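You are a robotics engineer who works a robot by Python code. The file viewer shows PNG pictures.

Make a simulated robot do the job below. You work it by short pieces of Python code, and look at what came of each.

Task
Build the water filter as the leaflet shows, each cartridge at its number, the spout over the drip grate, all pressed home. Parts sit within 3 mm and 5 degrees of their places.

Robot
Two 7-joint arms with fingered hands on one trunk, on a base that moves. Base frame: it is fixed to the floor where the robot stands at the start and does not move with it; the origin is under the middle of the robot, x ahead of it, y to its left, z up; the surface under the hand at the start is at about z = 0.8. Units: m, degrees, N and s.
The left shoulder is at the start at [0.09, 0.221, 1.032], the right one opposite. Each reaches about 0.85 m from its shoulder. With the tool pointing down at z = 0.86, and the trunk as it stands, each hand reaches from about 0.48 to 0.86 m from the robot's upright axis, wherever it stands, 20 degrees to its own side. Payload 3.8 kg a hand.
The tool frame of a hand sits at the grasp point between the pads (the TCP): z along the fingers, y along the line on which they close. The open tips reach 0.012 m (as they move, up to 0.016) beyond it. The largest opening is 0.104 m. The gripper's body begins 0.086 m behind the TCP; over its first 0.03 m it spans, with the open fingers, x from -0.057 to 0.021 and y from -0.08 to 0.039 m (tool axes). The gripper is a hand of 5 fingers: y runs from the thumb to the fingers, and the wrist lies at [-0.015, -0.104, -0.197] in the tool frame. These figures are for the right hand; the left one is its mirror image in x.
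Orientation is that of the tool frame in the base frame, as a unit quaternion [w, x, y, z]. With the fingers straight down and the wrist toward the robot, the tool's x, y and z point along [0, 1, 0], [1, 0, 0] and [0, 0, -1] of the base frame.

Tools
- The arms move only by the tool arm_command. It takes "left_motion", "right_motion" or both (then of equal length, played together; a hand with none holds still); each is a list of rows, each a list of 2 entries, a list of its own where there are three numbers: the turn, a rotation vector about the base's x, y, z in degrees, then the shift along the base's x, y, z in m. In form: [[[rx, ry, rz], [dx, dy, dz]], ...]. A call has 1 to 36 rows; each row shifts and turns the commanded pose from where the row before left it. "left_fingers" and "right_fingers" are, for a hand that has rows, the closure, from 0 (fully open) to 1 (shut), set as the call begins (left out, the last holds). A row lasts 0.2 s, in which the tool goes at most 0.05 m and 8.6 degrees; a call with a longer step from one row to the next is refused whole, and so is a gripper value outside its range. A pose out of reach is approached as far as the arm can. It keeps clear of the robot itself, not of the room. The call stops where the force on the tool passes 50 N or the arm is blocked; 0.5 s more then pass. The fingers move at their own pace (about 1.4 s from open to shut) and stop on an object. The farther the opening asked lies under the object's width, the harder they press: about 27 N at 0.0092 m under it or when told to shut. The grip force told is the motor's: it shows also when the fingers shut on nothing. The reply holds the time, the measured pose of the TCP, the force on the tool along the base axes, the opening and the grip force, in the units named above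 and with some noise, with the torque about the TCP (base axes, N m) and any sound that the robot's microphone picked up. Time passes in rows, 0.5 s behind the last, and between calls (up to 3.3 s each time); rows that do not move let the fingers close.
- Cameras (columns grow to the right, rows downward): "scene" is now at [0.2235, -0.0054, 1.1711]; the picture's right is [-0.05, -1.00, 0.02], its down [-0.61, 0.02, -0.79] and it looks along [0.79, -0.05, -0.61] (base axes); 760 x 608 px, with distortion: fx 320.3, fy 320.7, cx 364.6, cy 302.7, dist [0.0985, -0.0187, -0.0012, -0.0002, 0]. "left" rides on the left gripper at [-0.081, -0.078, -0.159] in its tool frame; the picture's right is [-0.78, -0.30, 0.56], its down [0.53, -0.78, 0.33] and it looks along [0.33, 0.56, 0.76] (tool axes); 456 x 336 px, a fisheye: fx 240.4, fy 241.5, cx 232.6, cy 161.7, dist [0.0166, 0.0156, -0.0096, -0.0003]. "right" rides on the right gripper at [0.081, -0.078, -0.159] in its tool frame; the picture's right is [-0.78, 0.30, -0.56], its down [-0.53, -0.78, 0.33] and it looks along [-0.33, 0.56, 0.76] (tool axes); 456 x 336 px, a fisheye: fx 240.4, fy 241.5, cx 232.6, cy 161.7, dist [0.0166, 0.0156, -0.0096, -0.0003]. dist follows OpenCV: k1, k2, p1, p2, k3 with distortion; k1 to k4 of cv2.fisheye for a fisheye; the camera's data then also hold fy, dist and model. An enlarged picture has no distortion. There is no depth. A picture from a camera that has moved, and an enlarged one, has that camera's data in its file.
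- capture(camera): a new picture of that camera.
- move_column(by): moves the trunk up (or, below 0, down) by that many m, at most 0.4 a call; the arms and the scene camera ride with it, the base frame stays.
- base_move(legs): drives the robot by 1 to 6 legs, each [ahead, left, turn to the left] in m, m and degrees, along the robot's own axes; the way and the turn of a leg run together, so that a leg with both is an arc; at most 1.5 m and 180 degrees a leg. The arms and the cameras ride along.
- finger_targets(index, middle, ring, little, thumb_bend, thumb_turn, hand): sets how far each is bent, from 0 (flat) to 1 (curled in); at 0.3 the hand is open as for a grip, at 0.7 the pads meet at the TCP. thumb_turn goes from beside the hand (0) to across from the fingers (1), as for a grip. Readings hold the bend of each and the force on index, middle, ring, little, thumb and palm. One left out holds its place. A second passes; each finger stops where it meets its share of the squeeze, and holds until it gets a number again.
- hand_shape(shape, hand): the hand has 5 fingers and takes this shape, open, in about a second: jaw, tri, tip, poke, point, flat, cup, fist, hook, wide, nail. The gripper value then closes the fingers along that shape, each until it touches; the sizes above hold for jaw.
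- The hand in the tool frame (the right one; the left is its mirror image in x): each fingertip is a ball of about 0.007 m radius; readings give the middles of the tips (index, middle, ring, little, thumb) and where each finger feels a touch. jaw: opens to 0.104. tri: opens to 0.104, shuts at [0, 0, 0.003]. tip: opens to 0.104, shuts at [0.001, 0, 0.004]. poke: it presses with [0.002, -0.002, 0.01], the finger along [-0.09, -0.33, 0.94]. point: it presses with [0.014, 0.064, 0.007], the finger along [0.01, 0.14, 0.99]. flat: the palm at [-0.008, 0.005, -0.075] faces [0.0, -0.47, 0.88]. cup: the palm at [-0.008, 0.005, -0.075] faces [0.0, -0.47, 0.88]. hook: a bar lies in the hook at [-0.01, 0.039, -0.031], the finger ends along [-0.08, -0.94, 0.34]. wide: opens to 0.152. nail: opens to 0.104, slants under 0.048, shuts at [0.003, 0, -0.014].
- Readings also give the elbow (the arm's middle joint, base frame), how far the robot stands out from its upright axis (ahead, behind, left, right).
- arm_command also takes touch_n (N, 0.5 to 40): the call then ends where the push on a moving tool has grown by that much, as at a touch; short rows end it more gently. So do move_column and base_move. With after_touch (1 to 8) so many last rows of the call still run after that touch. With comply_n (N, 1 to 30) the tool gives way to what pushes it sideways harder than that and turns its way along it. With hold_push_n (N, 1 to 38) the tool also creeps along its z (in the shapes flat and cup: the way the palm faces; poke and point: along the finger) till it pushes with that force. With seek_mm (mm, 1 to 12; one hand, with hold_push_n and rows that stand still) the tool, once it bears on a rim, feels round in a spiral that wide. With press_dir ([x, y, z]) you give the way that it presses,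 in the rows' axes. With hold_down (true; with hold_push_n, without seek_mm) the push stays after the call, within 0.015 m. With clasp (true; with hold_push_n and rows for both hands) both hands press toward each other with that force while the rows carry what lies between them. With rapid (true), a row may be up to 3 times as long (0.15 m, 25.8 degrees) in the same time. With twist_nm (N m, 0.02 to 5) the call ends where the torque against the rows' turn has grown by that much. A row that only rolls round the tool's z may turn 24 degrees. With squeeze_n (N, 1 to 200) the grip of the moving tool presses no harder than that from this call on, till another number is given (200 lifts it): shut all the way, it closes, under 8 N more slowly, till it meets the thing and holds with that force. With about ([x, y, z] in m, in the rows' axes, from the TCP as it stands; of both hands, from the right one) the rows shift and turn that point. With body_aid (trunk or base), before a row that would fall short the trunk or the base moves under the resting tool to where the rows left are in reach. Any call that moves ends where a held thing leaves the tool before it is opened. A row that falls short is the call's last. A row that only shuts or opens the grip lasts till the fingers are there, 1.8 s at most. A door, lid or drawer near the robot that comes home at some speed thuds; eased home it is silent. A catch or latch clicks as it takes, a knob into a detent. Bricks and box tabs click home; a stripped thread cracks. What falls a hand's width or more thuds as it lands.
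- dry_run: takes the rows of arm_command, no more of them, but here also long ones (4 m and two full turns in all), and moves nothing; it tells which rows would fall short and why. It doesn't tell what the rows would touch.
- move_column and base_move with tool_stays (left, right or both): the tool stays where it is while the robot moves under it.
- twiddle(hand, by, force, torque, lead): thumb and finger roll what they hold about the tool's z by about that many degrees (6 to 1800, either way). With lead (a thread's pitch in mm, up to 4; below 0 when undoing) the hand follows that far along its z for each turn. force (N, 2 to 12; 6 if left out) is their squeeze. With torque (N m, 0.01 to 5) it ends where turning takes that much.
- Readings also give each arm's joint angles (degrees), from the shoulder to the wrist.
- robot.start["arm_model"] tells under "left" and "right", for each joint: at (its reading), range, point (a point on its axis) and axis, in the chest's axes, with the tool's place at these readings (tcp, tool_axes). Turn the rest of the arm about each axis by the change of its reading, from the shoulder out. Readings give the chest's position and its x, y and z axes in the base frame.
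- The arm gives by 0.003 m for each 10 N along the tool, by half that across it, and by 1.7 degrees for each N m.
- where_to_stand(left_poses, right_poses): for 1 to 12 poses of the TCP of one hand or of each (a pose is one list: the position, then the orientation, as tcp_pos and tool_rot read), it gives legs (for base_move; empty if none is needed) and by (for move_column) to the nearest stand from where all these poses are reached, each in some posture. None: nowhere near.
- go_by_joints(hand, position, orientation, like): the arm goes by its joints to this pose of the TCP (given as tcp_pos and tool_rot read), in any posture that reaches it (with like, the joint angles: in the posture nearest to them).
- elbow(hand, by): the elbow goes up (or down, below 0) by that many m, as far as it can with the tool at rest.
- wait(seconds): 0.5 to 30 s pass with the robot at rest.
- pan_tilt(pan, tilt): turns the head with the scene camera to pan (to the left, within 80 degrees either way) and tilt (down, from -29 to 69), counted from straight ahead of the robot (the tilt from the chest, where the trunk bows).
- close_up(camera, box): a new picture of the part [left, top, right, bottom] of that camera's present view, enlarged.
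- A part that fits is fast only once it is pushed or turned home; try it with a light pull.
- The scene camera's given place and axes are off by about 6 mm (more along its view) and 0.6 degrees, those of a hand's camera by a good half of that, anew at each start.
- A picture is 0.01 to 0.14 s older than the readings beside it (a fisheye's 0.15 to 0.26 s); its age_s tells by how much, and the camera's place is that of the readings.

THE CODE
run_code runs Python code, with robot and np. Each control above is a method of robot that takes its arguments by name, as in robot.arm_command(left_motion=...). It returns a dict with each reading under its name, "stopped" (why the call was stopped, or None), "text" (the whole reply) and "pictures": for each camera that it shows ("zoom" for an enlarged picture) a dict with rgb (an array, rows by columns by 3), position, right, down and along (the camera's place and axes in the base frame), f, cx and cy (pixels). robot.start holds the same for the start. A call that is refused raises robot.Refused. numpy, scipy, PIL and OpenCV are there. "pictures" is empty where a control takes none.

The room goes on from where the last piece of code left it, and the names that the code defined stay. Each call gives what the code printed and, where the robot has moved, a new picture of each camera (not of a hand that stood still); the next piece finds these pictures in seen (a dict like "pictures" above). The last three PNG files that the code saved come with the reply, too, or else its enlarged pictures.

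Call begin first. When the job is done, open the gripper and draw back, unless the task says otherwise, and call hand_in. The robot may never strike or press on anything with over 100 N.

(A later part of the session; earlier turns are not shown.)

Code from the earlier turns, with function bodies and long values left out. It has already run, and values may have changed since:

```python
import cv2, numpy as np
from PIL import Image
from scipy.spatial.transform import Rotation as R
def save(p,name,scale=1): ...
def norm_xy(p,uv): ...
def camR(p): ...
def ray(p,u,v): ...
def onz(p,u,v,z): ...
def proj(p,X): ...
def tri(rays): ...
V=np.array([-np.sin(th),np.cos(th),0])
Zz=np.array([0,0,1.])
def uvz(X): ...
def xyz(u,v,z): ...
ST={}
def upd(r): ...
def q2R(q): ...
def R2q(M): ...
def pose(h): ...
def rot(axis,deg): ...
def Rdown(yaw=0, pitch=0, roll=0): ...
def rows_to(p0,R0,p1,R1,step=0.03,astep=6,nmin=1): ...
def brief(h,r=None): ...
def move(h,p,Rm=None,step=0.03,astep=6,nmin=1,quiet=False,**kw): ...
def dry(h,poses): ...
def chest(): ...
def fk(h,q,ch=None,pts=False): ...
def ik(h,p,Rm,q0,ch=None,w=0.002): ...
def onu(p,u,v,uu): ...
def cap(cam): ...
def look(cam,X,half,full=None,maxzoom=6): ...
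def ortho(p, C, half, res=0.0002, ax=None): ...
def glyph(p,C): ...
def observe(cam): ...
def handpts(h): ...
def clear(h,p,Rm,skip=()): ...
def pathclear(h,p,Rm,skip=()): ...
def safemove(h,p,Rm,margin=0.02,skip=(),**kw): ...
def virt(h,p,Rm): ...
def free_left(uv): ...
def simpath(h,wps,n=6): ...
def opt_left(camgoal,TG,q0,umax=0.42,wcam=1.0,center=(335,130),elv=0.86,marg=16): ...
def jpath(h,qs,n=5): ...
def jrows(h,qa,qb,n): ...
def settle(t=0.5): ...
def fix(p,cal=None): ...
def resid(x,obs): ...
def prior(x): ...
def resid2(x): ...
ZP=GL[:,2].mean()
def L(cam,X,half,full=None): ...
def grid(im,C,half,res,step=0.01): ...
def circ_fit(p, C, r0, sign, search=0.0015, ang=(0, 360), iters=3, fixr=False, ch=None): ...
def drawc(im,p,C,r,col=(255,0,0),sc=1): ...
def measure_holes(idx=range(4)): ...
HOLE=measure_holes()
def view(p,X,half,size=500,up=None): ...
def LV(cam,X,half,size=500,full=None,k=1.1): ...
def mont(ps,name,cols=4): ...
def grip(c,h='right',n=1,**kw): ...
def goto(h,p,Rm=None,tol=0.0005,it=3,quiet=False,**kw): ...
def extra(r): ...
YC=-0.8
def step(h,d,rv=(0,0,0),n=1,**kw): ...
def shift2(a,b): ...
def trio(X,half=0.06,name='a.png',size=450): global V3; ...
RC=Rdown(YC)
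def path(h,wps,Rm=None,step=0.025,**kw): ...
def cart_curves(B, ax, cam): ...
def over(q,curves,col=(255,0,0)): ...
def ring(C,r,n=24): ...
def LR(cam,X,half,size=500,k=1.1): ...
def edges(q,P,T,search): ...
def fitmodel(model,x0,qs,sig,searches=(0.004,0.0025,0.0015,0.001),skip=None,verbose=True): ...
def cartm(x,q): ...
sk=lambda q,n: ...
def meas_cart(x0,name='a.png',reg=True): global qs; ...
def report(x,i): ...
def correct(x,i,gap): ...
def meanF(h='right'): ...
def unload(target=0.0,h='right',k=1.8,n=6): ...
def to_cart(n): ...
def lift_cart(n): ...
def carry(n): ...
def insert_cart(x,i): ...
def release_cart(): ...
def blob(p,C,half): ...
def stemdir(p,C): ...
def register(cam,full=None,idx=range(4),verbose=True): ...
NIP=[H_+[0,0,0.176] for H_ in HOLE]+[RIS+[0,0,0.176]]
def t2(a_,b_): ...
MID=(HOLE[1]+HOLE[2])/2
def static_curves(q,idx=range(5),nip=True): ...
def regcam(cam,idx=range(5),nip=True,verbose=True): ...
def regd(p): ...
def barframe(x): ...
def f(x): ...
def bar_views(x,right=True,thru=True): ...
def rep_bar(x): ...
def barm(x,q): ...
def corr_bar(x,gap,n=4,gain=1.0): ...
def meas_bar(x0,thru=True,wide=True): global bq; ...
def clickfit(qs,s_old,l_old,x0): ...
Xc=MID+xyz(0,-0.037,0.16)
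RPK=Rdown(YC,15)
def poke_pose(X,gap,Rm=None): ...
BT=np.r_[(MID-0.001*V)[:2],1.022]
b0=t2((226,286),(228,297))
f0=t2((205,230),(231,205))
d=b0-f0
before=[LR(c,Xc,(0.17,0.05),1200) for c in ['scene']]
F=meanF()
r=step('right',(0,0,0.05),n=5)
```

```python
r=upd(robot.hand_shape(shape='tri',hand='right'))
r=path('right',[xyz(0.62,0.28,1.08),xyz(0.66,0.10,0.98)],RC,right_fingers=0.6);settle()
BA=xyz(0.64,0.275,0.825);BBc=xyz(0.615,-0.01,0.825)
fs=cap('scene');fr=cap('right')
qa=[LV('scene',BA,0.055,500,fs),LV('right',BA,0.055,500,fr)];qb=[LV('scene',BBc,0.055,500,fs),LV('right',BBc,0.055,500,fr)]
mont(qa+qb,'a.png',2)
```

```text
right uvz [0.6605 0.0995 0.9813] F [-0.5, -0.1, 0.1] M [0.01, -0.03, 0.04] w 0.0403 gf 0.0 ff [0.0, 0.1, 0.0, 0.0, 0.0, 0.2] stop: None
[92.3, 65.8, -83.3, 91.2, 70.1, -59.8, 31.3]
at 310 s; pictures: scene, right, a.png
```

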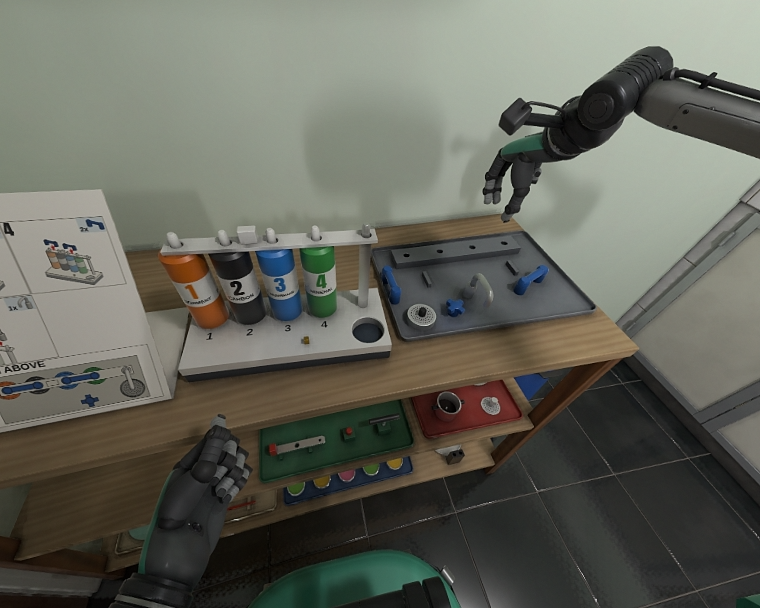

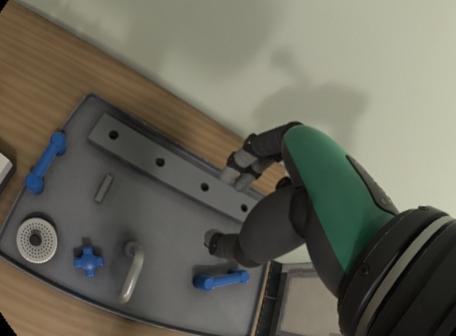

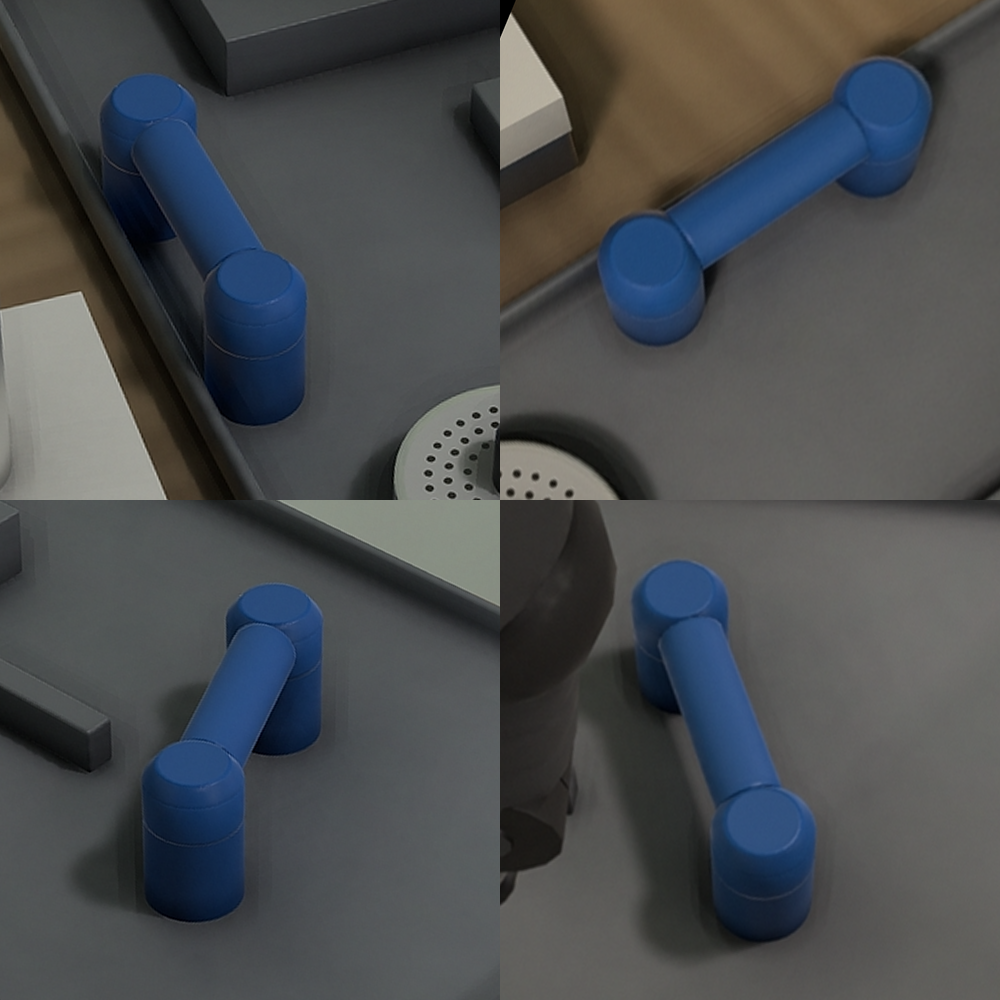

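```python
def T2(qq,a_,b_):
    X,e=tri([ray(qq[0],*a_),ray(qq[1],*b_)]);print(uvz(X),round(e[0]*1000,2));return X
A_far=T2(qa,(147,98),(382,92));A_near=T2(qa,(256,277),(148,250))
B_far=T2(qb,(275,105),(179,89));B_near=T2(qb,(193,263),(264,321))
print(np.linalg.norm(A_far-A_near),np.linalg.norm(B_far-B_near))
for n,f_,g_ in [('A',A_far,A_near),('B',B_far,B_near)]:
    d=uvz(g_-f_);print(n,uvz((f_+g_)/2),'dir to left/near',d,'yaw',np.degrees(np.arctan2(-d[0],d[1])))
# bridge model: origin midway between the legs at their bottom
BD=dict(r=0.0108,H=0.040,rt=0.0078,tube=0.0078,tz=0.032,seam=0.024)
def brm(x,q):
    O,M=barframe(x[:6]);e2,e1,e3=M.T;out=[]
    if len(x)>6: BD.update(r=x[6],H=x[7],rt=x[8],tube=x[9],tz=x[10])
    above=q['cam']!='left' or q['position'][2]>O[2]+0.1
    for k,sg in enumerate((1,-1)):
        if k not in q.get('legs',(0,1)): continue
        B=O+sg*0.031*e1;w=q['position']-B;w-=(w@e3)*e3;D=np.linalg.norm(w);w/=D;s_=np.cross(e3,w)
        ph=np.arccos(min(BD['r']/D,0.9))
        for g in(1,-1):
            e=w*np.cos(ph)+g*s_*np.sin(ph);z=np.linspace(0.003,0.021,5);out.append((B+BD['r']*e+z[:,None]*e3,np.tile(e3,(5,1)),'leg'))
        def arc(r,z,a0,a1,n,name):
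            A=np.radians(np.linspace(a0,a1,n));out.append((B+z*e3+r*(np.cos(A)[:,None]*w+np.sin(A)[:,None]*s_),-np.sin(A)[:,None]*w+np.cos(A)[:,None]*s_,name))
        if above: arc(BD['r'],0,-65,65,9,'bot');arc(BD['rt'],BD['H'],140,220,6,'top')
        else: arc(BD['r'],0,115,245,9,'bot');arc(BD['rt'],BD['H'],-45,45,6,'top')
    if q.get('tube',True):
        C=O+BD['tz']*e3;w=q['position']-C;w-=(w@e1)*e1;w/=np.linalg.norm(w);s_=np.cross(e1,w);t=np.linspace(-0.015,0.015,6)
        for g in(1,-1):out.append((C+g*BD['tube']*s_+t[:,None]*e1,np.tile(e1,(6,1)),'tube'))
    return out
def br0(f_,g_):
    d=uvz(g_-f_);return np.r_[uvz((f_+g_)/2)-[0,0,0.04],np.arctan2(-d[0],d[1]),0,0]
sg6=[.003,.003,.003,.05,.02,.02]
xB=fitmodel(brm,np.r_[br0(B_far,B_near),0.0108,0.04,0.0078,0.0078,0.032],qb,[.002,.002,.003,.05,.001,.001,.001,.003,.001,.001,.003],searches=(0.003,0.002,0.0013,0.001));print(xB)
xA=fitmodel(brm,br0(A_far,A_near),qa,[.002,.002,.003,.05,.001,.001],searches=(0.003,0.002,0.0013,0.001));print(xA,np.degrees([xA[3],xB[3]]))
mont([over(q,brm(xA,q)) for q in qa]+[over(q,brm(xB,q)) for q in qb],'a.png',2)
```

```text
[0.6808 0.2858 0.839 ] 0.62
[0.6189 0.2816 0.8389] 0.75
[ 0.6364 -0.0407  0.8381] 0.14
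[0.6077 0.0148 0.8388] 0.08
0.062042776740856315 0.06244443734417013
A [0.6498 0.2837 0.839 ] dir to left/near [-0.0619 -0.0042 -0.0001] yaw 93.8665770577559
B [ 0.6221 -0.013   0.8385] dir to left/near [-0.0287  0.0555  0.0007] yaw 27.322247253425754
   scene {'leg': (19, 0.13), 'bot': (15, 0.04), 'top': (12, 0.11), 'tube': (12, 0.04)}
   right {'leg': (19, 0.11), 'bot': (13, 0.05), 'top': (12, 0.12), 'tube': (12, 0.14)}
[ 0.6221 -0.0126  0.804   0.476   0.0003 -0.0007  0.0109  0.0341  0.0088  0.0075  0.0274]
   scene {'leg': (17, 0.16), 'bot': (13, 0.54), 'top': (12, 0.5), 'tube': (12, 0.09)}
   right {'leg': (16, 0.17), 'bot': (17, 0.26), 'top': (10, 0.47), 'tube': (12, 0.13)}
[ 0.6497  0.2836  0.8047  1.6391 -0.0006 -0.0002] [93.914  27.2719]
at 310 s; pictures: a.png
```

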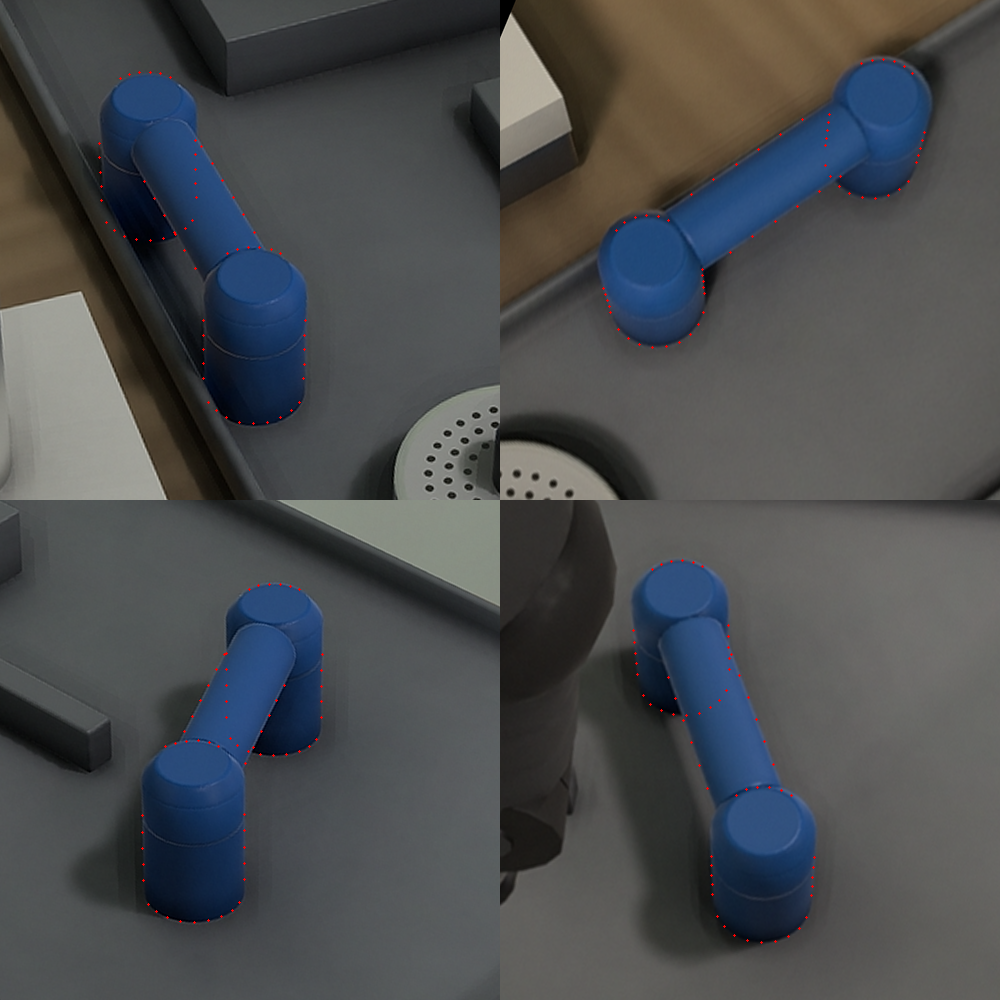

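```python
BD.update(r=0.011,H=0.035,rt=0.008,tube=0.0075,tz=0.0275)
RBb=Rdown(np.degrees(xB[3]));PB=xyz(xB[0],xB[1],0.8345)
dry('right',[(PB+[0,0,0.1],RBb),(PB,RBb)])
r=path('right',[PB+[0,0,0.12],PB+[0,0,0.045]],RBb,right_fingers=0.68)
r=move('right',PB+[0,0,0.018],RBb,step=0.006,touch_n=3)
def duo(X,half=0.045,name='a.png',size=500):
    global V3
    V3=[LV('scene',X,half,size),LV('right',X,half,size)];mont(V3,name);return V3
duo(PB+[0,0,0.005]);
```

```text
every row is in reach
right fingertips at the last pose, as now bent (base frame): [[0.605, -0.216, 0.83], [0.607, -0.232, 0.83], [0.576, -0.253, 0.889], [0.576, -0.264, 0.896], [0.551, -0.231, 0.831]]
right uvz [ 0.624  -0.0131  0.878 ] F [-0.5, 0.2, 0.8] M [-0.01, 0.02, 0.02] w 0.0313 gf 0.0 ff [0.1, 0.0, 0.1, 0.1, 0.0, 0.0] stop: None
[76.4, 71.2, -79.7, 70.7, 108.9, -48.0, -37.9]
right uvz [ 0.6223 -0.0138  0.8535] F [-0.3, 0.2, -0.2] M [0.01, -0.01, 0.0] w 0.0313 gf 0.2 ff [0.0, 0.0, 0.1, 0.0, 0.1, 0.0] stop: None
   err [-0.2295 -1.176   1.    ] [-0.1618 -0.01   -0.0153] J [73.3, 70.2, -79.7, 69.4, 110.1, -45.2, -40.0]
at 313 s; pictures: scene, right, a.png
```

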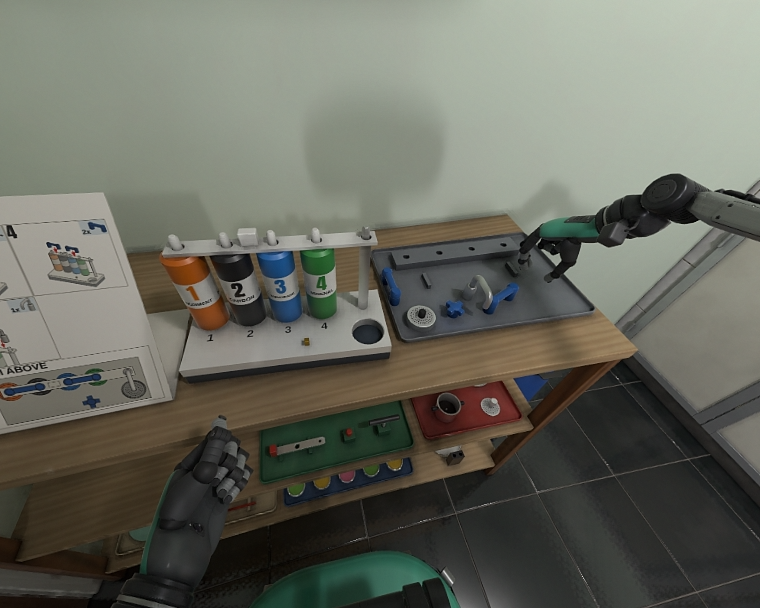

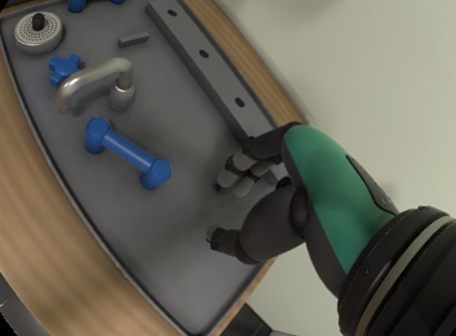

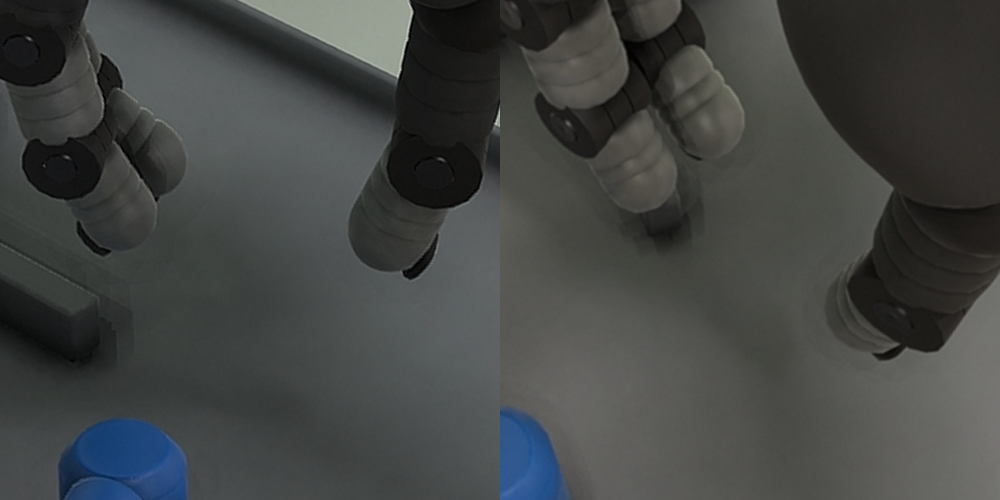

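```python
r=path('right',[xyz(0.63,-0.01,0.95)],Rdown(10));settle()
BBc=xyz(0.58,0.07,0.825)
fs=cap('scene');fr=cap('right')
qb=[LV('scene',BBc,0.07,600,fs),LV('right',BBc,0.07,600,fr)]
mont(qb,'a.png',2)
C=xyz(0.62,0.14,0.8217);p=L('scene',C,0.15)
Image.fromarray(grid(ortho(p,C,(0.2,0.12),0.0003)[0],C,(0.2,0.12),0.0003,0.02)).save('b.png')
```

```text
right uvz [ 0.6285 -0.0085  0.949 ] F [0.2, 0.9, -0.1] M [0.01, -0.02, 0.03] w 0.0313 gf 0.1 ff [0.1, 0.0, 0.0, 0.0, 0.1, 0.1] stop: None
[89.6, 76.0, -85.1, 82.5, 90.9, -50.9, -4.0]
at 315 s; pictures: scene, right, a.png, b.png
```

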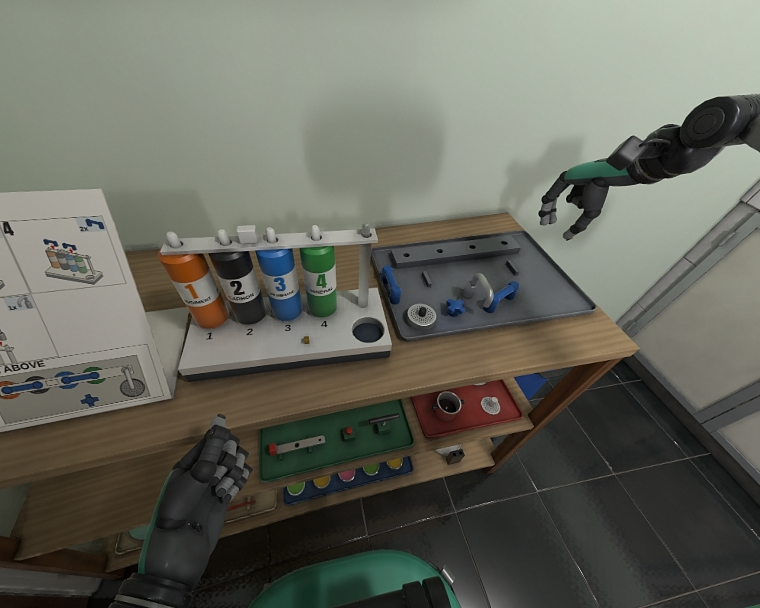

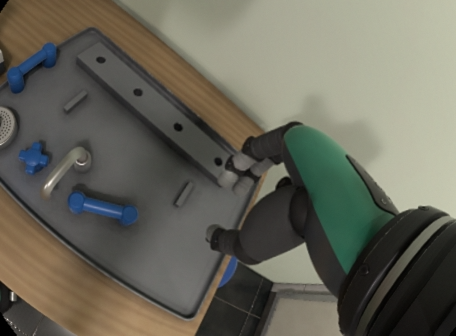

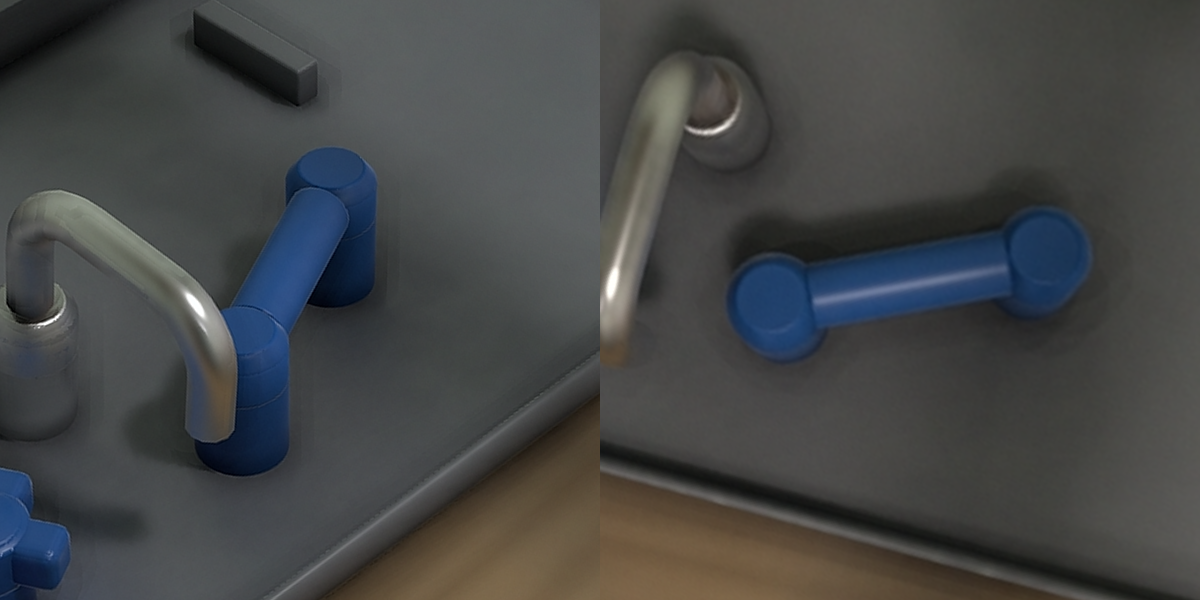

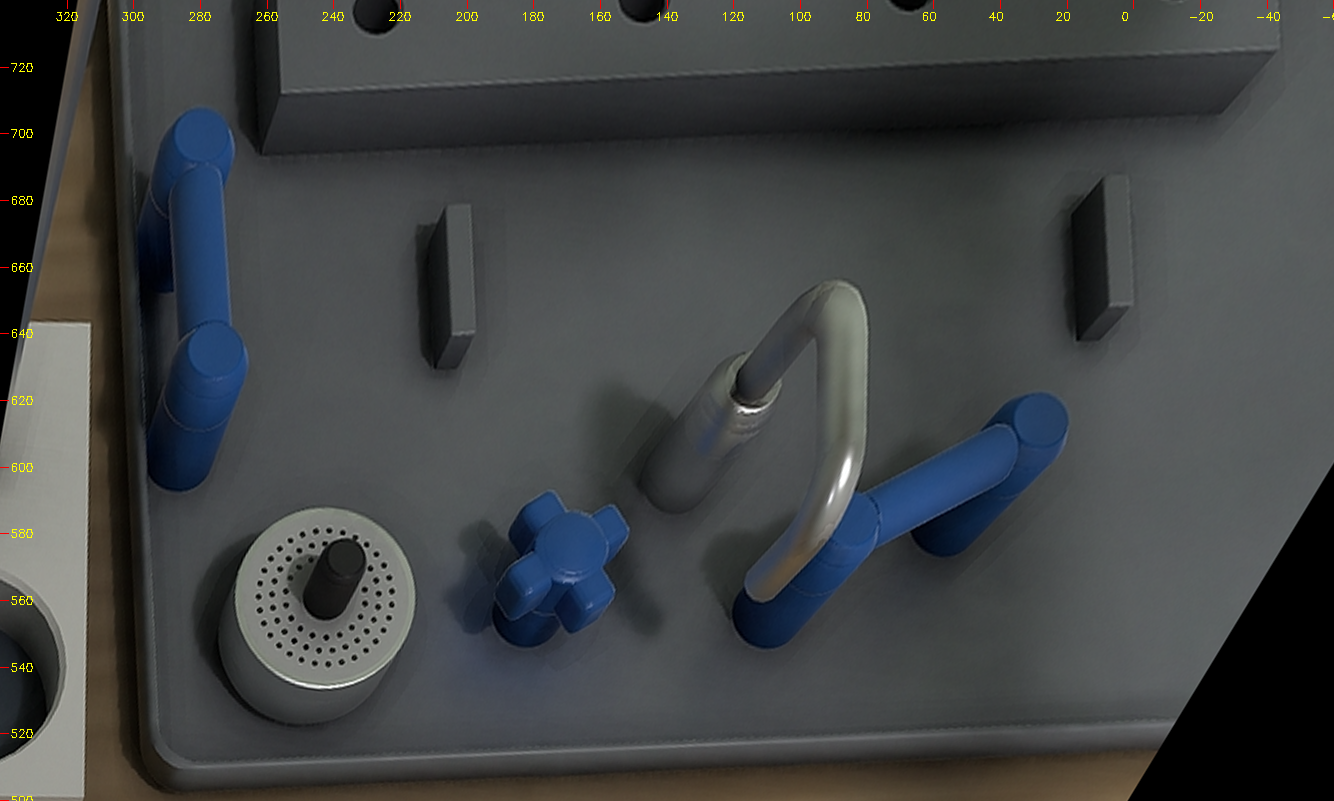

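```python
B_far=T2(qb,(331,169),(448,248));B_near=T2(qb,(240,333),(172,297))
xB=fitmodel(brm,br0(B_far,B_near)+[0,0,0.005,0,0,0],qb,[.002,.002,.003,.05,.001,.001],searches=(0.002,0.0013,0.001));print(xB,np.degrees(xB[3]))
RBb=Rdown(np.degrees(xB[3]));PB=xyz(xB[0],xB[1],0.8345)
r=path('right',[PB+[0,0,0.11],PB+[0,0,0.06]],RBb)
r=move('right',PB+[0,0,0.018],RBb,step=0.006,touch_n=3)
duo(PB+[0,0,0.005]);
```

```text
[0.5996 0.0412 0.8367] 0.27
[0.5704 0.0969 0.8371] 0.17
   scene {'leg': (18, 0.25), 'bot': (15, 0.1), 'top': (12, 0.13), 'tube': (12, 0.27)}
   right {'leg': (14, 0.39), 'bot': (12, 0.23), 'top': (9, 0.58), 'tube': (12, 0.18)}
[ 0.5848  0.0703  0.8037  0.4805  0.0003 -0.0313] 27.530654202894286
right uvz [0.5864 0.0701 0.8941] F [0.1, 0.7, -0.4] M [0.01, 0.01, -0.01] w 0.0313 gf 0.0 ff [0.1, 0.0, 0.0, 0.1, 0.1, 0.0] stop: None
[81.4, 78.8, -85.2, 95.0, 95.2, -44.1, -15.2]
right uvz [0.5852 0.0704 0.8515] F [-0.2, 0.0, 0.4] M [-0.03, 0.0, -0.01] w 0.0313 gf 0.1 ff [0.0, 0.0, 0.0, 0.1, 0.0, 0.0] stop: None
   err [ 0.3748 -0.0101 -1.    ] [-0.086   0.0756  0.1251] J [77.1, 77.1, -86.5, 92.8, 95.1, -38.7, -16.9]
at 319 s; pictures: scene, right, a.png
```

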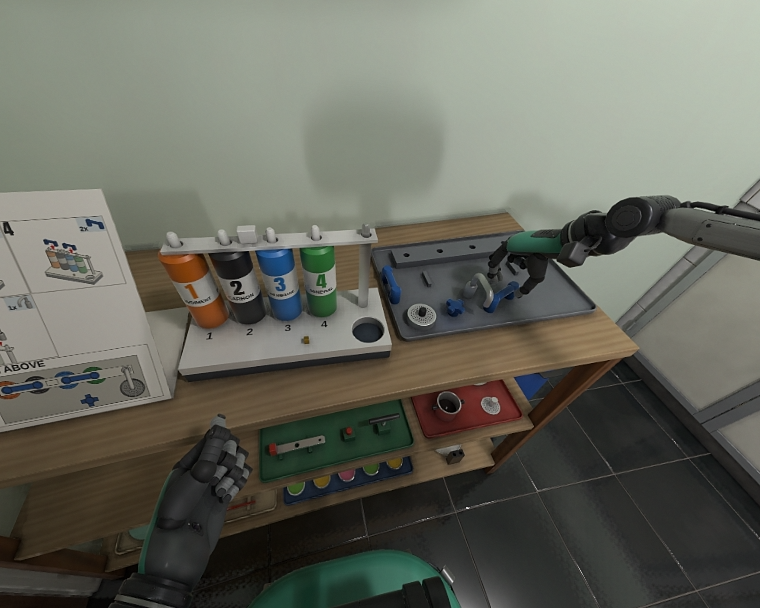

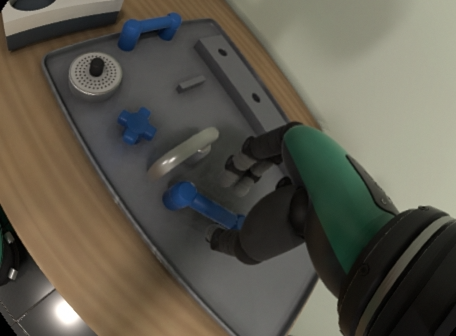

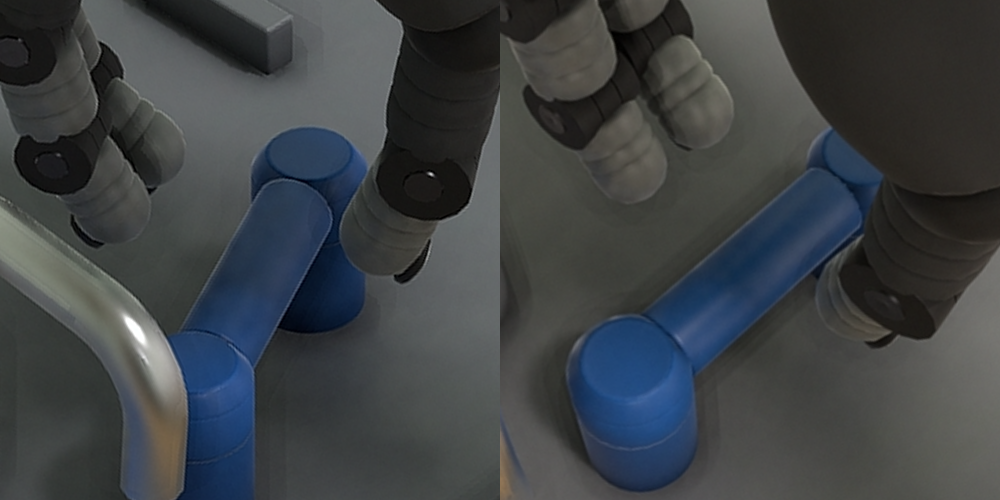

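```python
O,M=barframe(xB);Ct=O+0.0275*Zz
for n,a_,b_ in [('index',(115,208),(132,170)),('middle',(153,143),(201,116)),('thumb',(377,238),(349,303))]:
    X,e=tri([ray(V3[0],*a_),ray(V3[1],*b_)]);print(n,(M.T@(X-Ct)*1000).round(1),round(e[0]*1000,1))
```

```text
index [23.9  6.1 15.4] 0.0
middle [22.5 -9.7 18.6] 0.4
thumb [-23.3   0.7  19.2] 0.4
at 319 s; pictures: none, as the robot has not moved
```

```python
r=step('right',M[:,1]*0.001+[0,0,-0.018],n=6,touch_n=3);brief('right');extra(r)
duo(PB,name='b.png');
r=grip(1.0,squeeze_n=4);brief('right')
r=grip(1.0,squeeze_n=10,n=3);brief('right');extra(r)
r=step('right',(0,0,0.02),n=4,touch_n=5);brief('right');extra(r)
duo(PB+[0,0,0.015]);
```

```text
right uvz [0.5838 0.0707 0.8352] F [-0.4, 1.1, -0.3] M [0.0, 0.01, -0.01] w 0.0313 gf 0.2 ff [0.0, 0.1, 0.0, 0.0, 0.0, 0.1] stop: None
right uvz [0.5839 0.0705 0.8355] F [0.1, -0.2, -0.3] M [-0.01, -0.01, 0.05] w 0.0113 gf 3.8 ff [2.3, 1.6, 0.1, 0.1, 3.9, 0.1] stop: None
right uvz [0.5838 0.0706 0.8355] F [0.6, -0.7, -0.6] M [0.0, 0.03, -0.03] w 0.0096 gf 10.2 ff [5.4, 4.5, 0.1, 0.1, 9.9, 0.0] stop: None
  > left_mean force: [-0.01, -0.25, 0.0]
  > right_mean force: [-0.19, -0.03, -0.3]
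  > right_touch: [[0.0091, 0.0059, 0.004], [-0.0095, 0.0077, 0.0026], -, -, [0.0006, -0.0089, 0.0024]]
right uvz [0.5845 0.0707 0.8554] F [1.0, 0.8, -1.1] M [-0.03, -0.01, 0.01] w 0.0095 gf 10.1 ff [5.3, 4.4, 0.0, 0.0, 9.8, 0.1] stop: None
  > right_touch: [[0.0092, 0.0054, 0.0039], [-0.0088, 0.0066, 0.0023], -, -, [0.0008, -0.0092, 0.0036]]
at 324 s; pictures: scene, right, b.png, a.png
```

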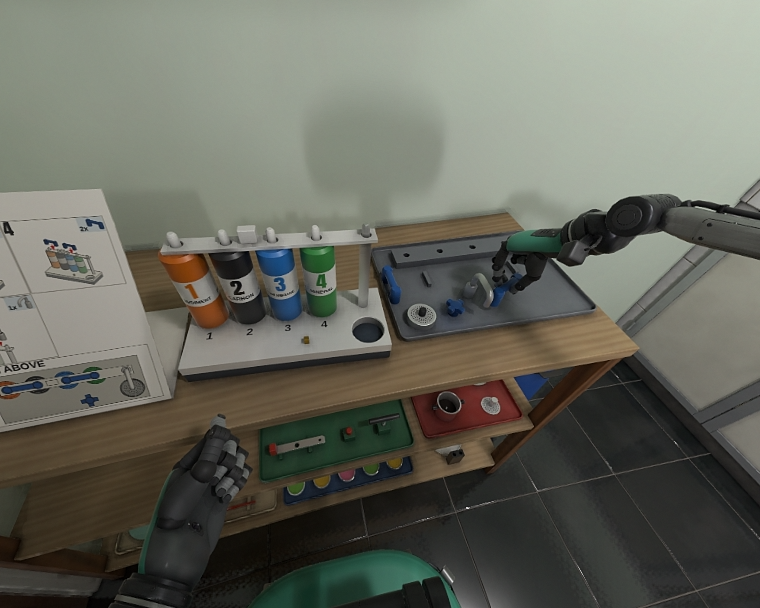

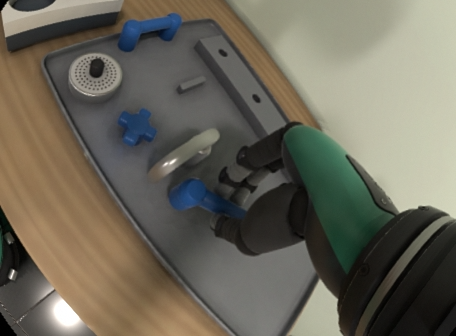

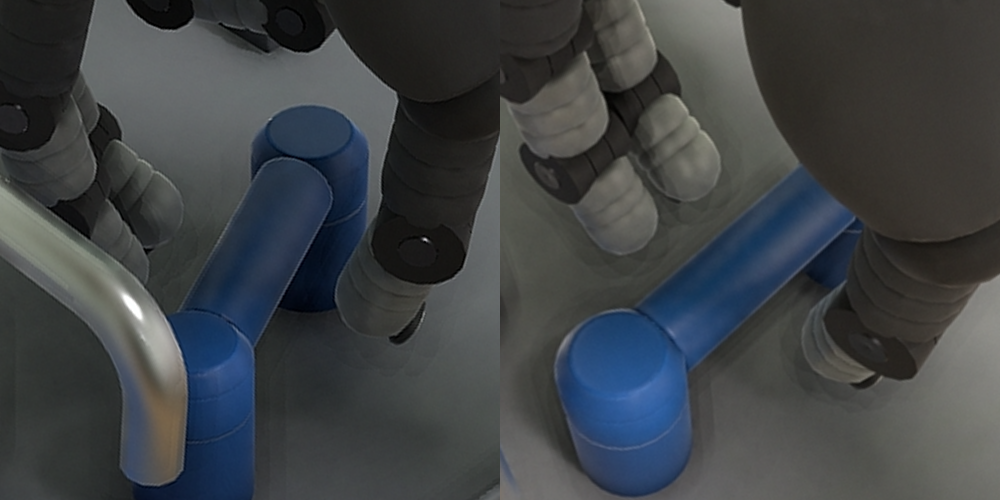

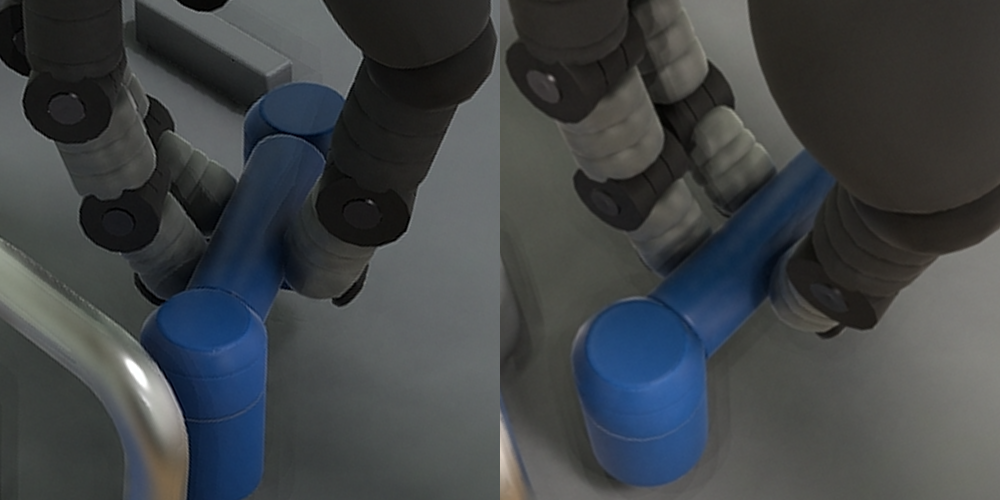

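```python
def br_target(i,gap): return np.r_[uvz((HOLE[i]+HOLE[i+1])/2)+[0,0,0.176+gap],np.radians(-0.8),0,0]
def rep_br(x,i):
    O,M=barframe(x);D=np.array([uvz(O+sg*0.031*M[:,1]-NIP[i+k]) for k,sg in enumerate((1,-1))]);print('angles',np.degrees(x[3:]).round(1),'legs-tips',(D*1000).round(1).tolist());return D
def meas_br(x0,i,wide=True):
    global bq
    regcam('left');O,M=barframe(x0);X=O+0.012*Zz
    bq=[LR(c,X,(0.058,0.04),640,k=0.9) for c in ['scene','left']]
    for q in bq:q['tube']=False
    x=fitmodel(brm,x0,bq,[.004,.004,.004,.05,.05,.05],searches=((0.004,0.003) if wide else ())+(0.002,0.0013,0.0009))
    mont([over(q,brm(x,q)) for q in bq],'a.png',2);rep_br(x,i);return x
def corr_br(x,i,gap,n=4):
    O,M=barframe(x);xt=br_target(i,gap);Ot,Mt=barframe(xt)
    rv=np.degrees(R.from_matrix(Mt@M.T).as_rotvec());d=Ot-O
    r=step('right',d,rv,n=n,about=list(map(float,O-pose('right')[0])));brief('right');settle();return xt
xt=br_target(0,0.012);Pt=xyz(*xt[:3])+[0,0,0.031]
r=path('right',[(xyz(xB[0],xB[1]-0.01,0.95),RBb),(xyz(0.60,0.15,1.095),RC),(np.r_[Pt[:2],1.095],RC),(Pt,RC)]);settle()
xr=meas_br(xt,0)
```

```text
right uvz [0.5849 0.5842 1.0623] F [-0.2, -1.3, -1.1] M [-0.04, 0.0, 0.0] w 0.0091 gf 10.3 ff [5.9, 4.0, 0.1, 0.0, 9.9, 0.0] stop: None
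  > right_touch: [[0.0088, 0.0061, 0.004], [-0.0084, 0.0068, 0.0036], -, -, [0.0007, -0.009, 0.004]]
[106.9, -0.2, -85.7, 76.7, 62.7, -88.3, 77.8]
left reg [ 0.5  0.3  1.5  1.3 -0.7 -0.1] n 96 med 0.07
   scene {'leg': (19, 0.18), 'bot': (18, 0.07), 'top': (12, 0.09)}
   left {'leg': (20, 0.25), 'bot': (18, 0.12), 'top': (12, 0.05)}
angles [ 1.  -0.1 -4.3] legs-tips [[-0.3, 0.9, 11.0], [1.7, 1.1, 11.1]]
at 331 s; pictures: scene, right, a.png
```

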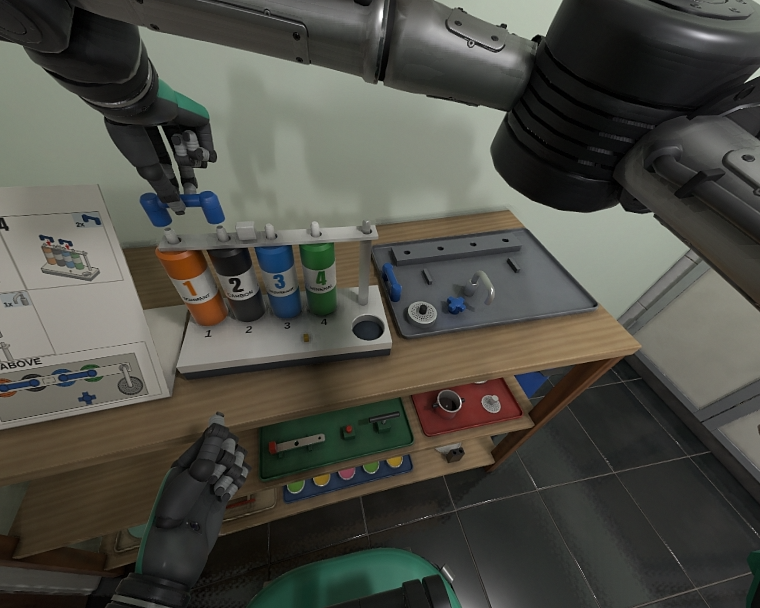

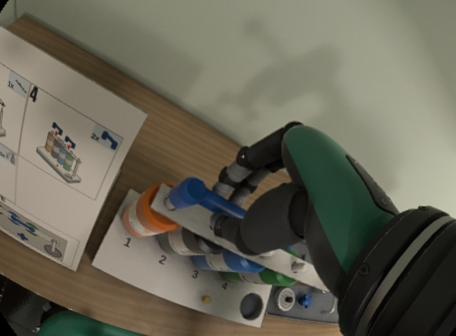

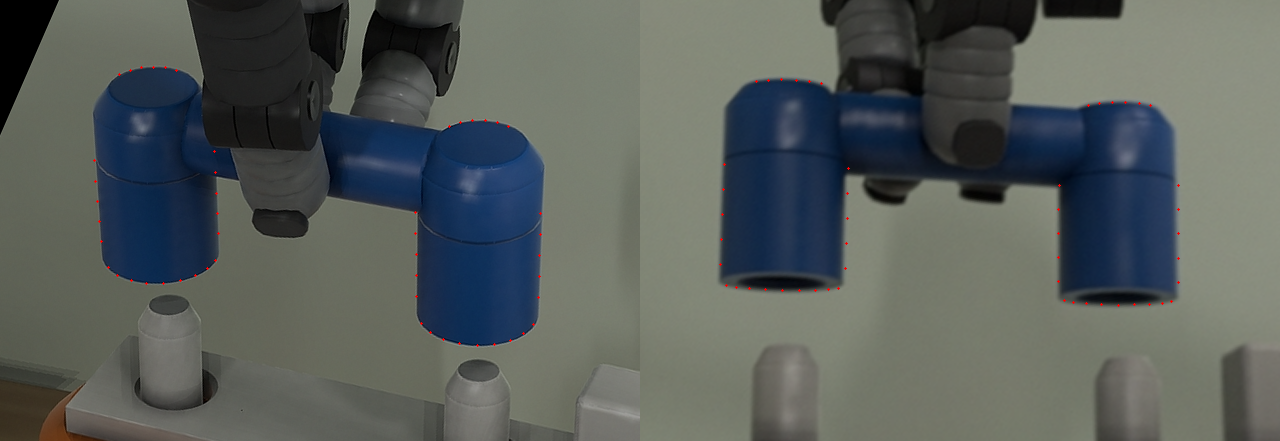

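```python
xr=meas_br(corr_br(xr,0,0.002),0)
```

```text
right uvz [0.5871 0.5832 1.0533] F [0.4, 0.0, -0.9] M [0.0, -0.04, 0.02] w 0.0091 gf 10.2 ff [6.9, 3.6, 0.0, 0.0, 10.4, 0.0] stop: None
left reg [ 0.5  0.4  1.6  1.1 -0.4 -0.2] n 96 med 0.08
   scene {'leg': (20, 0.16), 'bot': (18, 0.1), 'top': (12, 0.09)}
   left {'leg': (19, 0.25), 'bot': (18, 0.15), 'top': (12, 0.08)}
angles [-0.8 -0.  -1.6] legs-tips [[0.6, -0.5, 2.5], [0.5, -0.4, 2.6]]
at 332 s; pictures: scene, right, a.png
```

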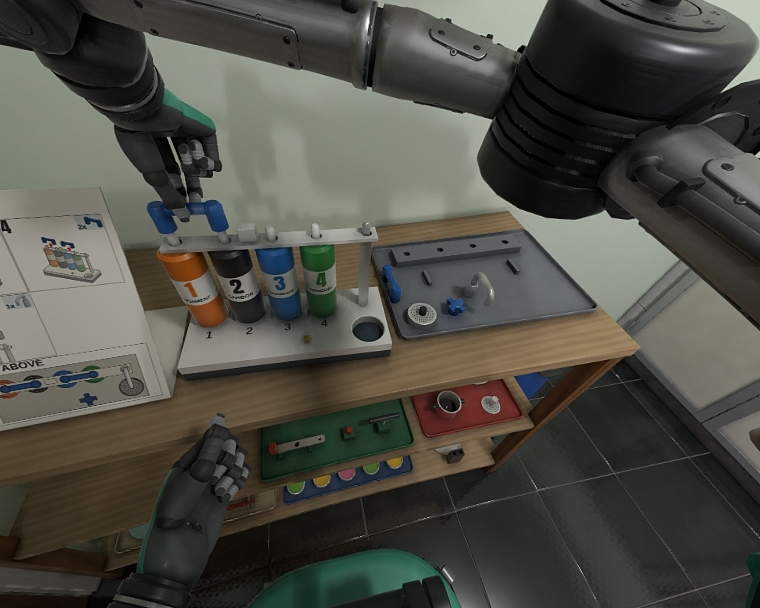

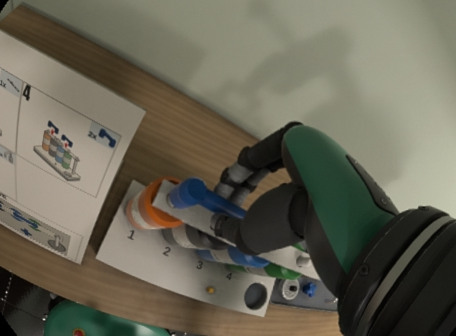

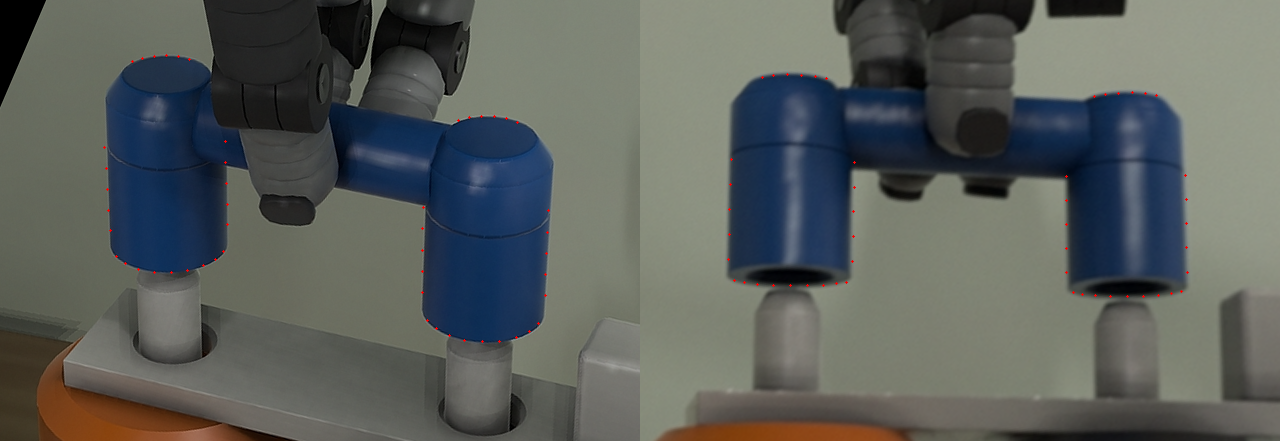

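```python
z0=ST['right_tcp_pos'][2]
r=step('right',(0,0,-0.012),n=6,touch_n=5);brief('right');extra(r)
if not r['stopped']:
    r=step('right',(0,0,-0.012),n=10,touch_n=7);brief('right');extra(r)
print(z0-ST['right_tcp_pos'][2]);settle()
def br_view(i,name='a.png'):
    X=(HOLE[i]+HOLE[i+1])/2+[0,0,0.172];mont([LR(c,X,(0.058,0.04),640,k=0.9) for c in ['scene','left']],name)
br_view(0)
```

```text
right uvz [0.5876 0.583  1.0413] F [-0.2, 0.5, -0.7] M [0.01, 0.01, 0.01] w 0.0091 gf 9.8 ff [6.1, 3.8, 0.1, 0.0, 10.0, 0.0] stop: None
  > right_touch: [[0.0081, 0.0064, 0.0036], [-0.0092, 0.0074, 0.0031], -, -, [-0.0003, -0.0082, 0.0041]]
right uvz [0.585  0.584  1.0313] F [-0.5, 0.0, 3.0] M [-0.04, 0.0, 0.0] w 0.0091 gf 9.8 ff [5.9, 3.6, 0.0, 0.0, 10.3, 0.0] stop: None
  > right_touch: [[0.008, 0.0064, 0.0046], [-0.0087, 0.0063, 0.0033], -, -, [0.0002, -0.0092, 0.0049]]
0.022199999999999998
at 337 s; pictures: scene, right, a.png
```

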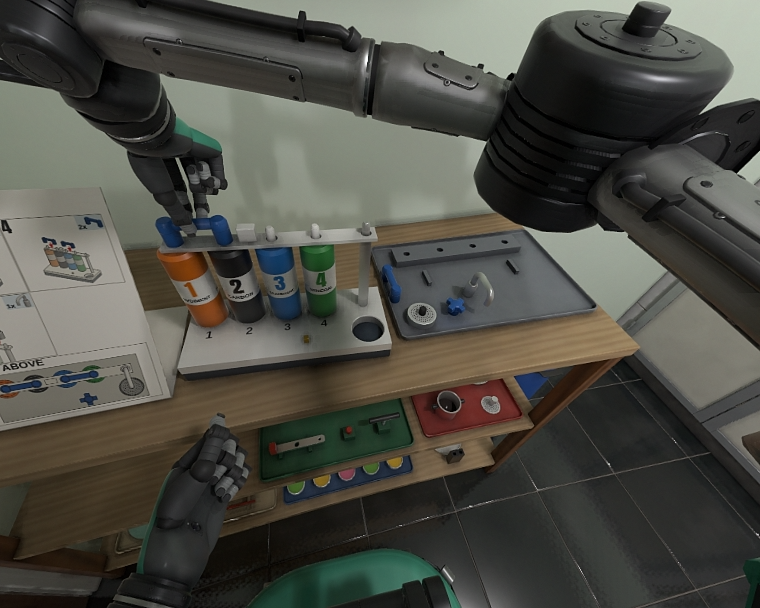

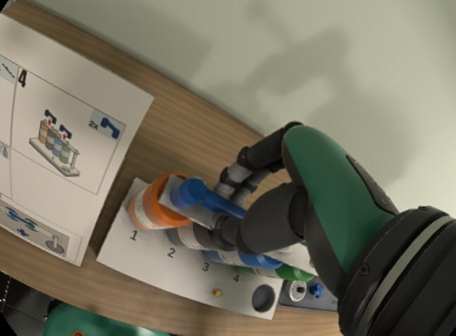

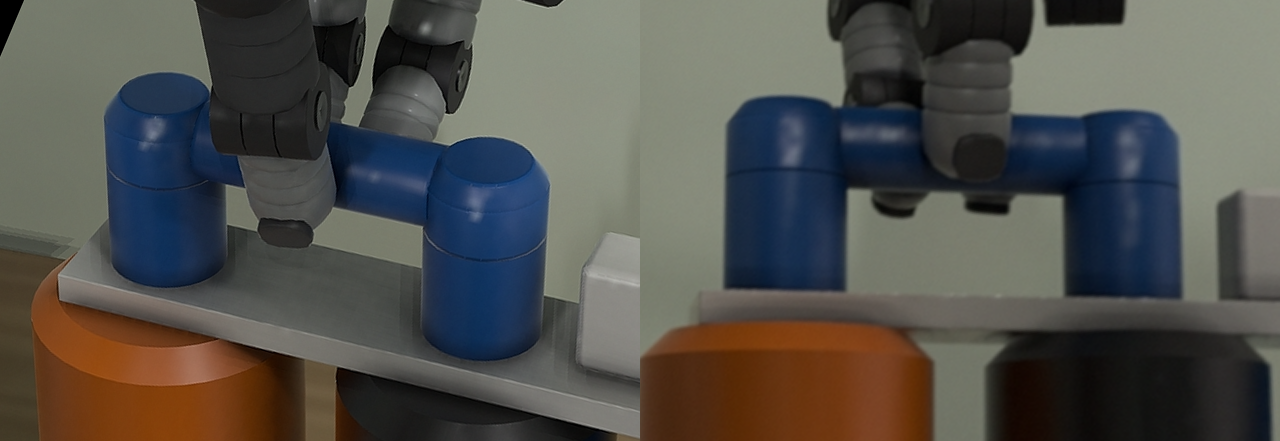

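```python
xr=meas_br(br_target(0,-0.0195),0,wide=False);print('bottom above base top',xr[2]-ZP)
r=step('right',(0,0,-0.007),n=7,touch_n=11);brief('right');extra(r)
F=meanF();print(F);br_view(0,'b.png')
```

```text
left reg [ 1.3  0.4  1.3  0.8 -0.1 -1.1] n 93 med 0.12
   scene {'leg': (18, 0.13), 'bot': (18, 0.06), 'top': (12, 0.05)}
   left {'leg': (20, 0.46), 'bot': (16, 0.18), 'top': (12, 0.39)}
angles [-1.1 -0.2 -0.5] legs-tips [[1.2, -0.0, -19.8], [0.9, 0.1, -19.6]]
bottom above base top 0.1563319684617539
right uvz [0.5851 0.5837 1.0239] F [-2.5, -0.1, 0.0] M [-0.03, -0.04, -0.01] w 0.0085 gf 9.9 ff [2.8, 0.2, 0.0, 0.0, 5.1, 0.1] stop: None
  > right_touch: [[0.0076, 0.0055, -0.0073], -, -, -, [0.0012, -0.0048, -0.0074]]
[-2.42  0.86 -0.42]
at 339 s; pictures: scene, right, a.png, b.png
```

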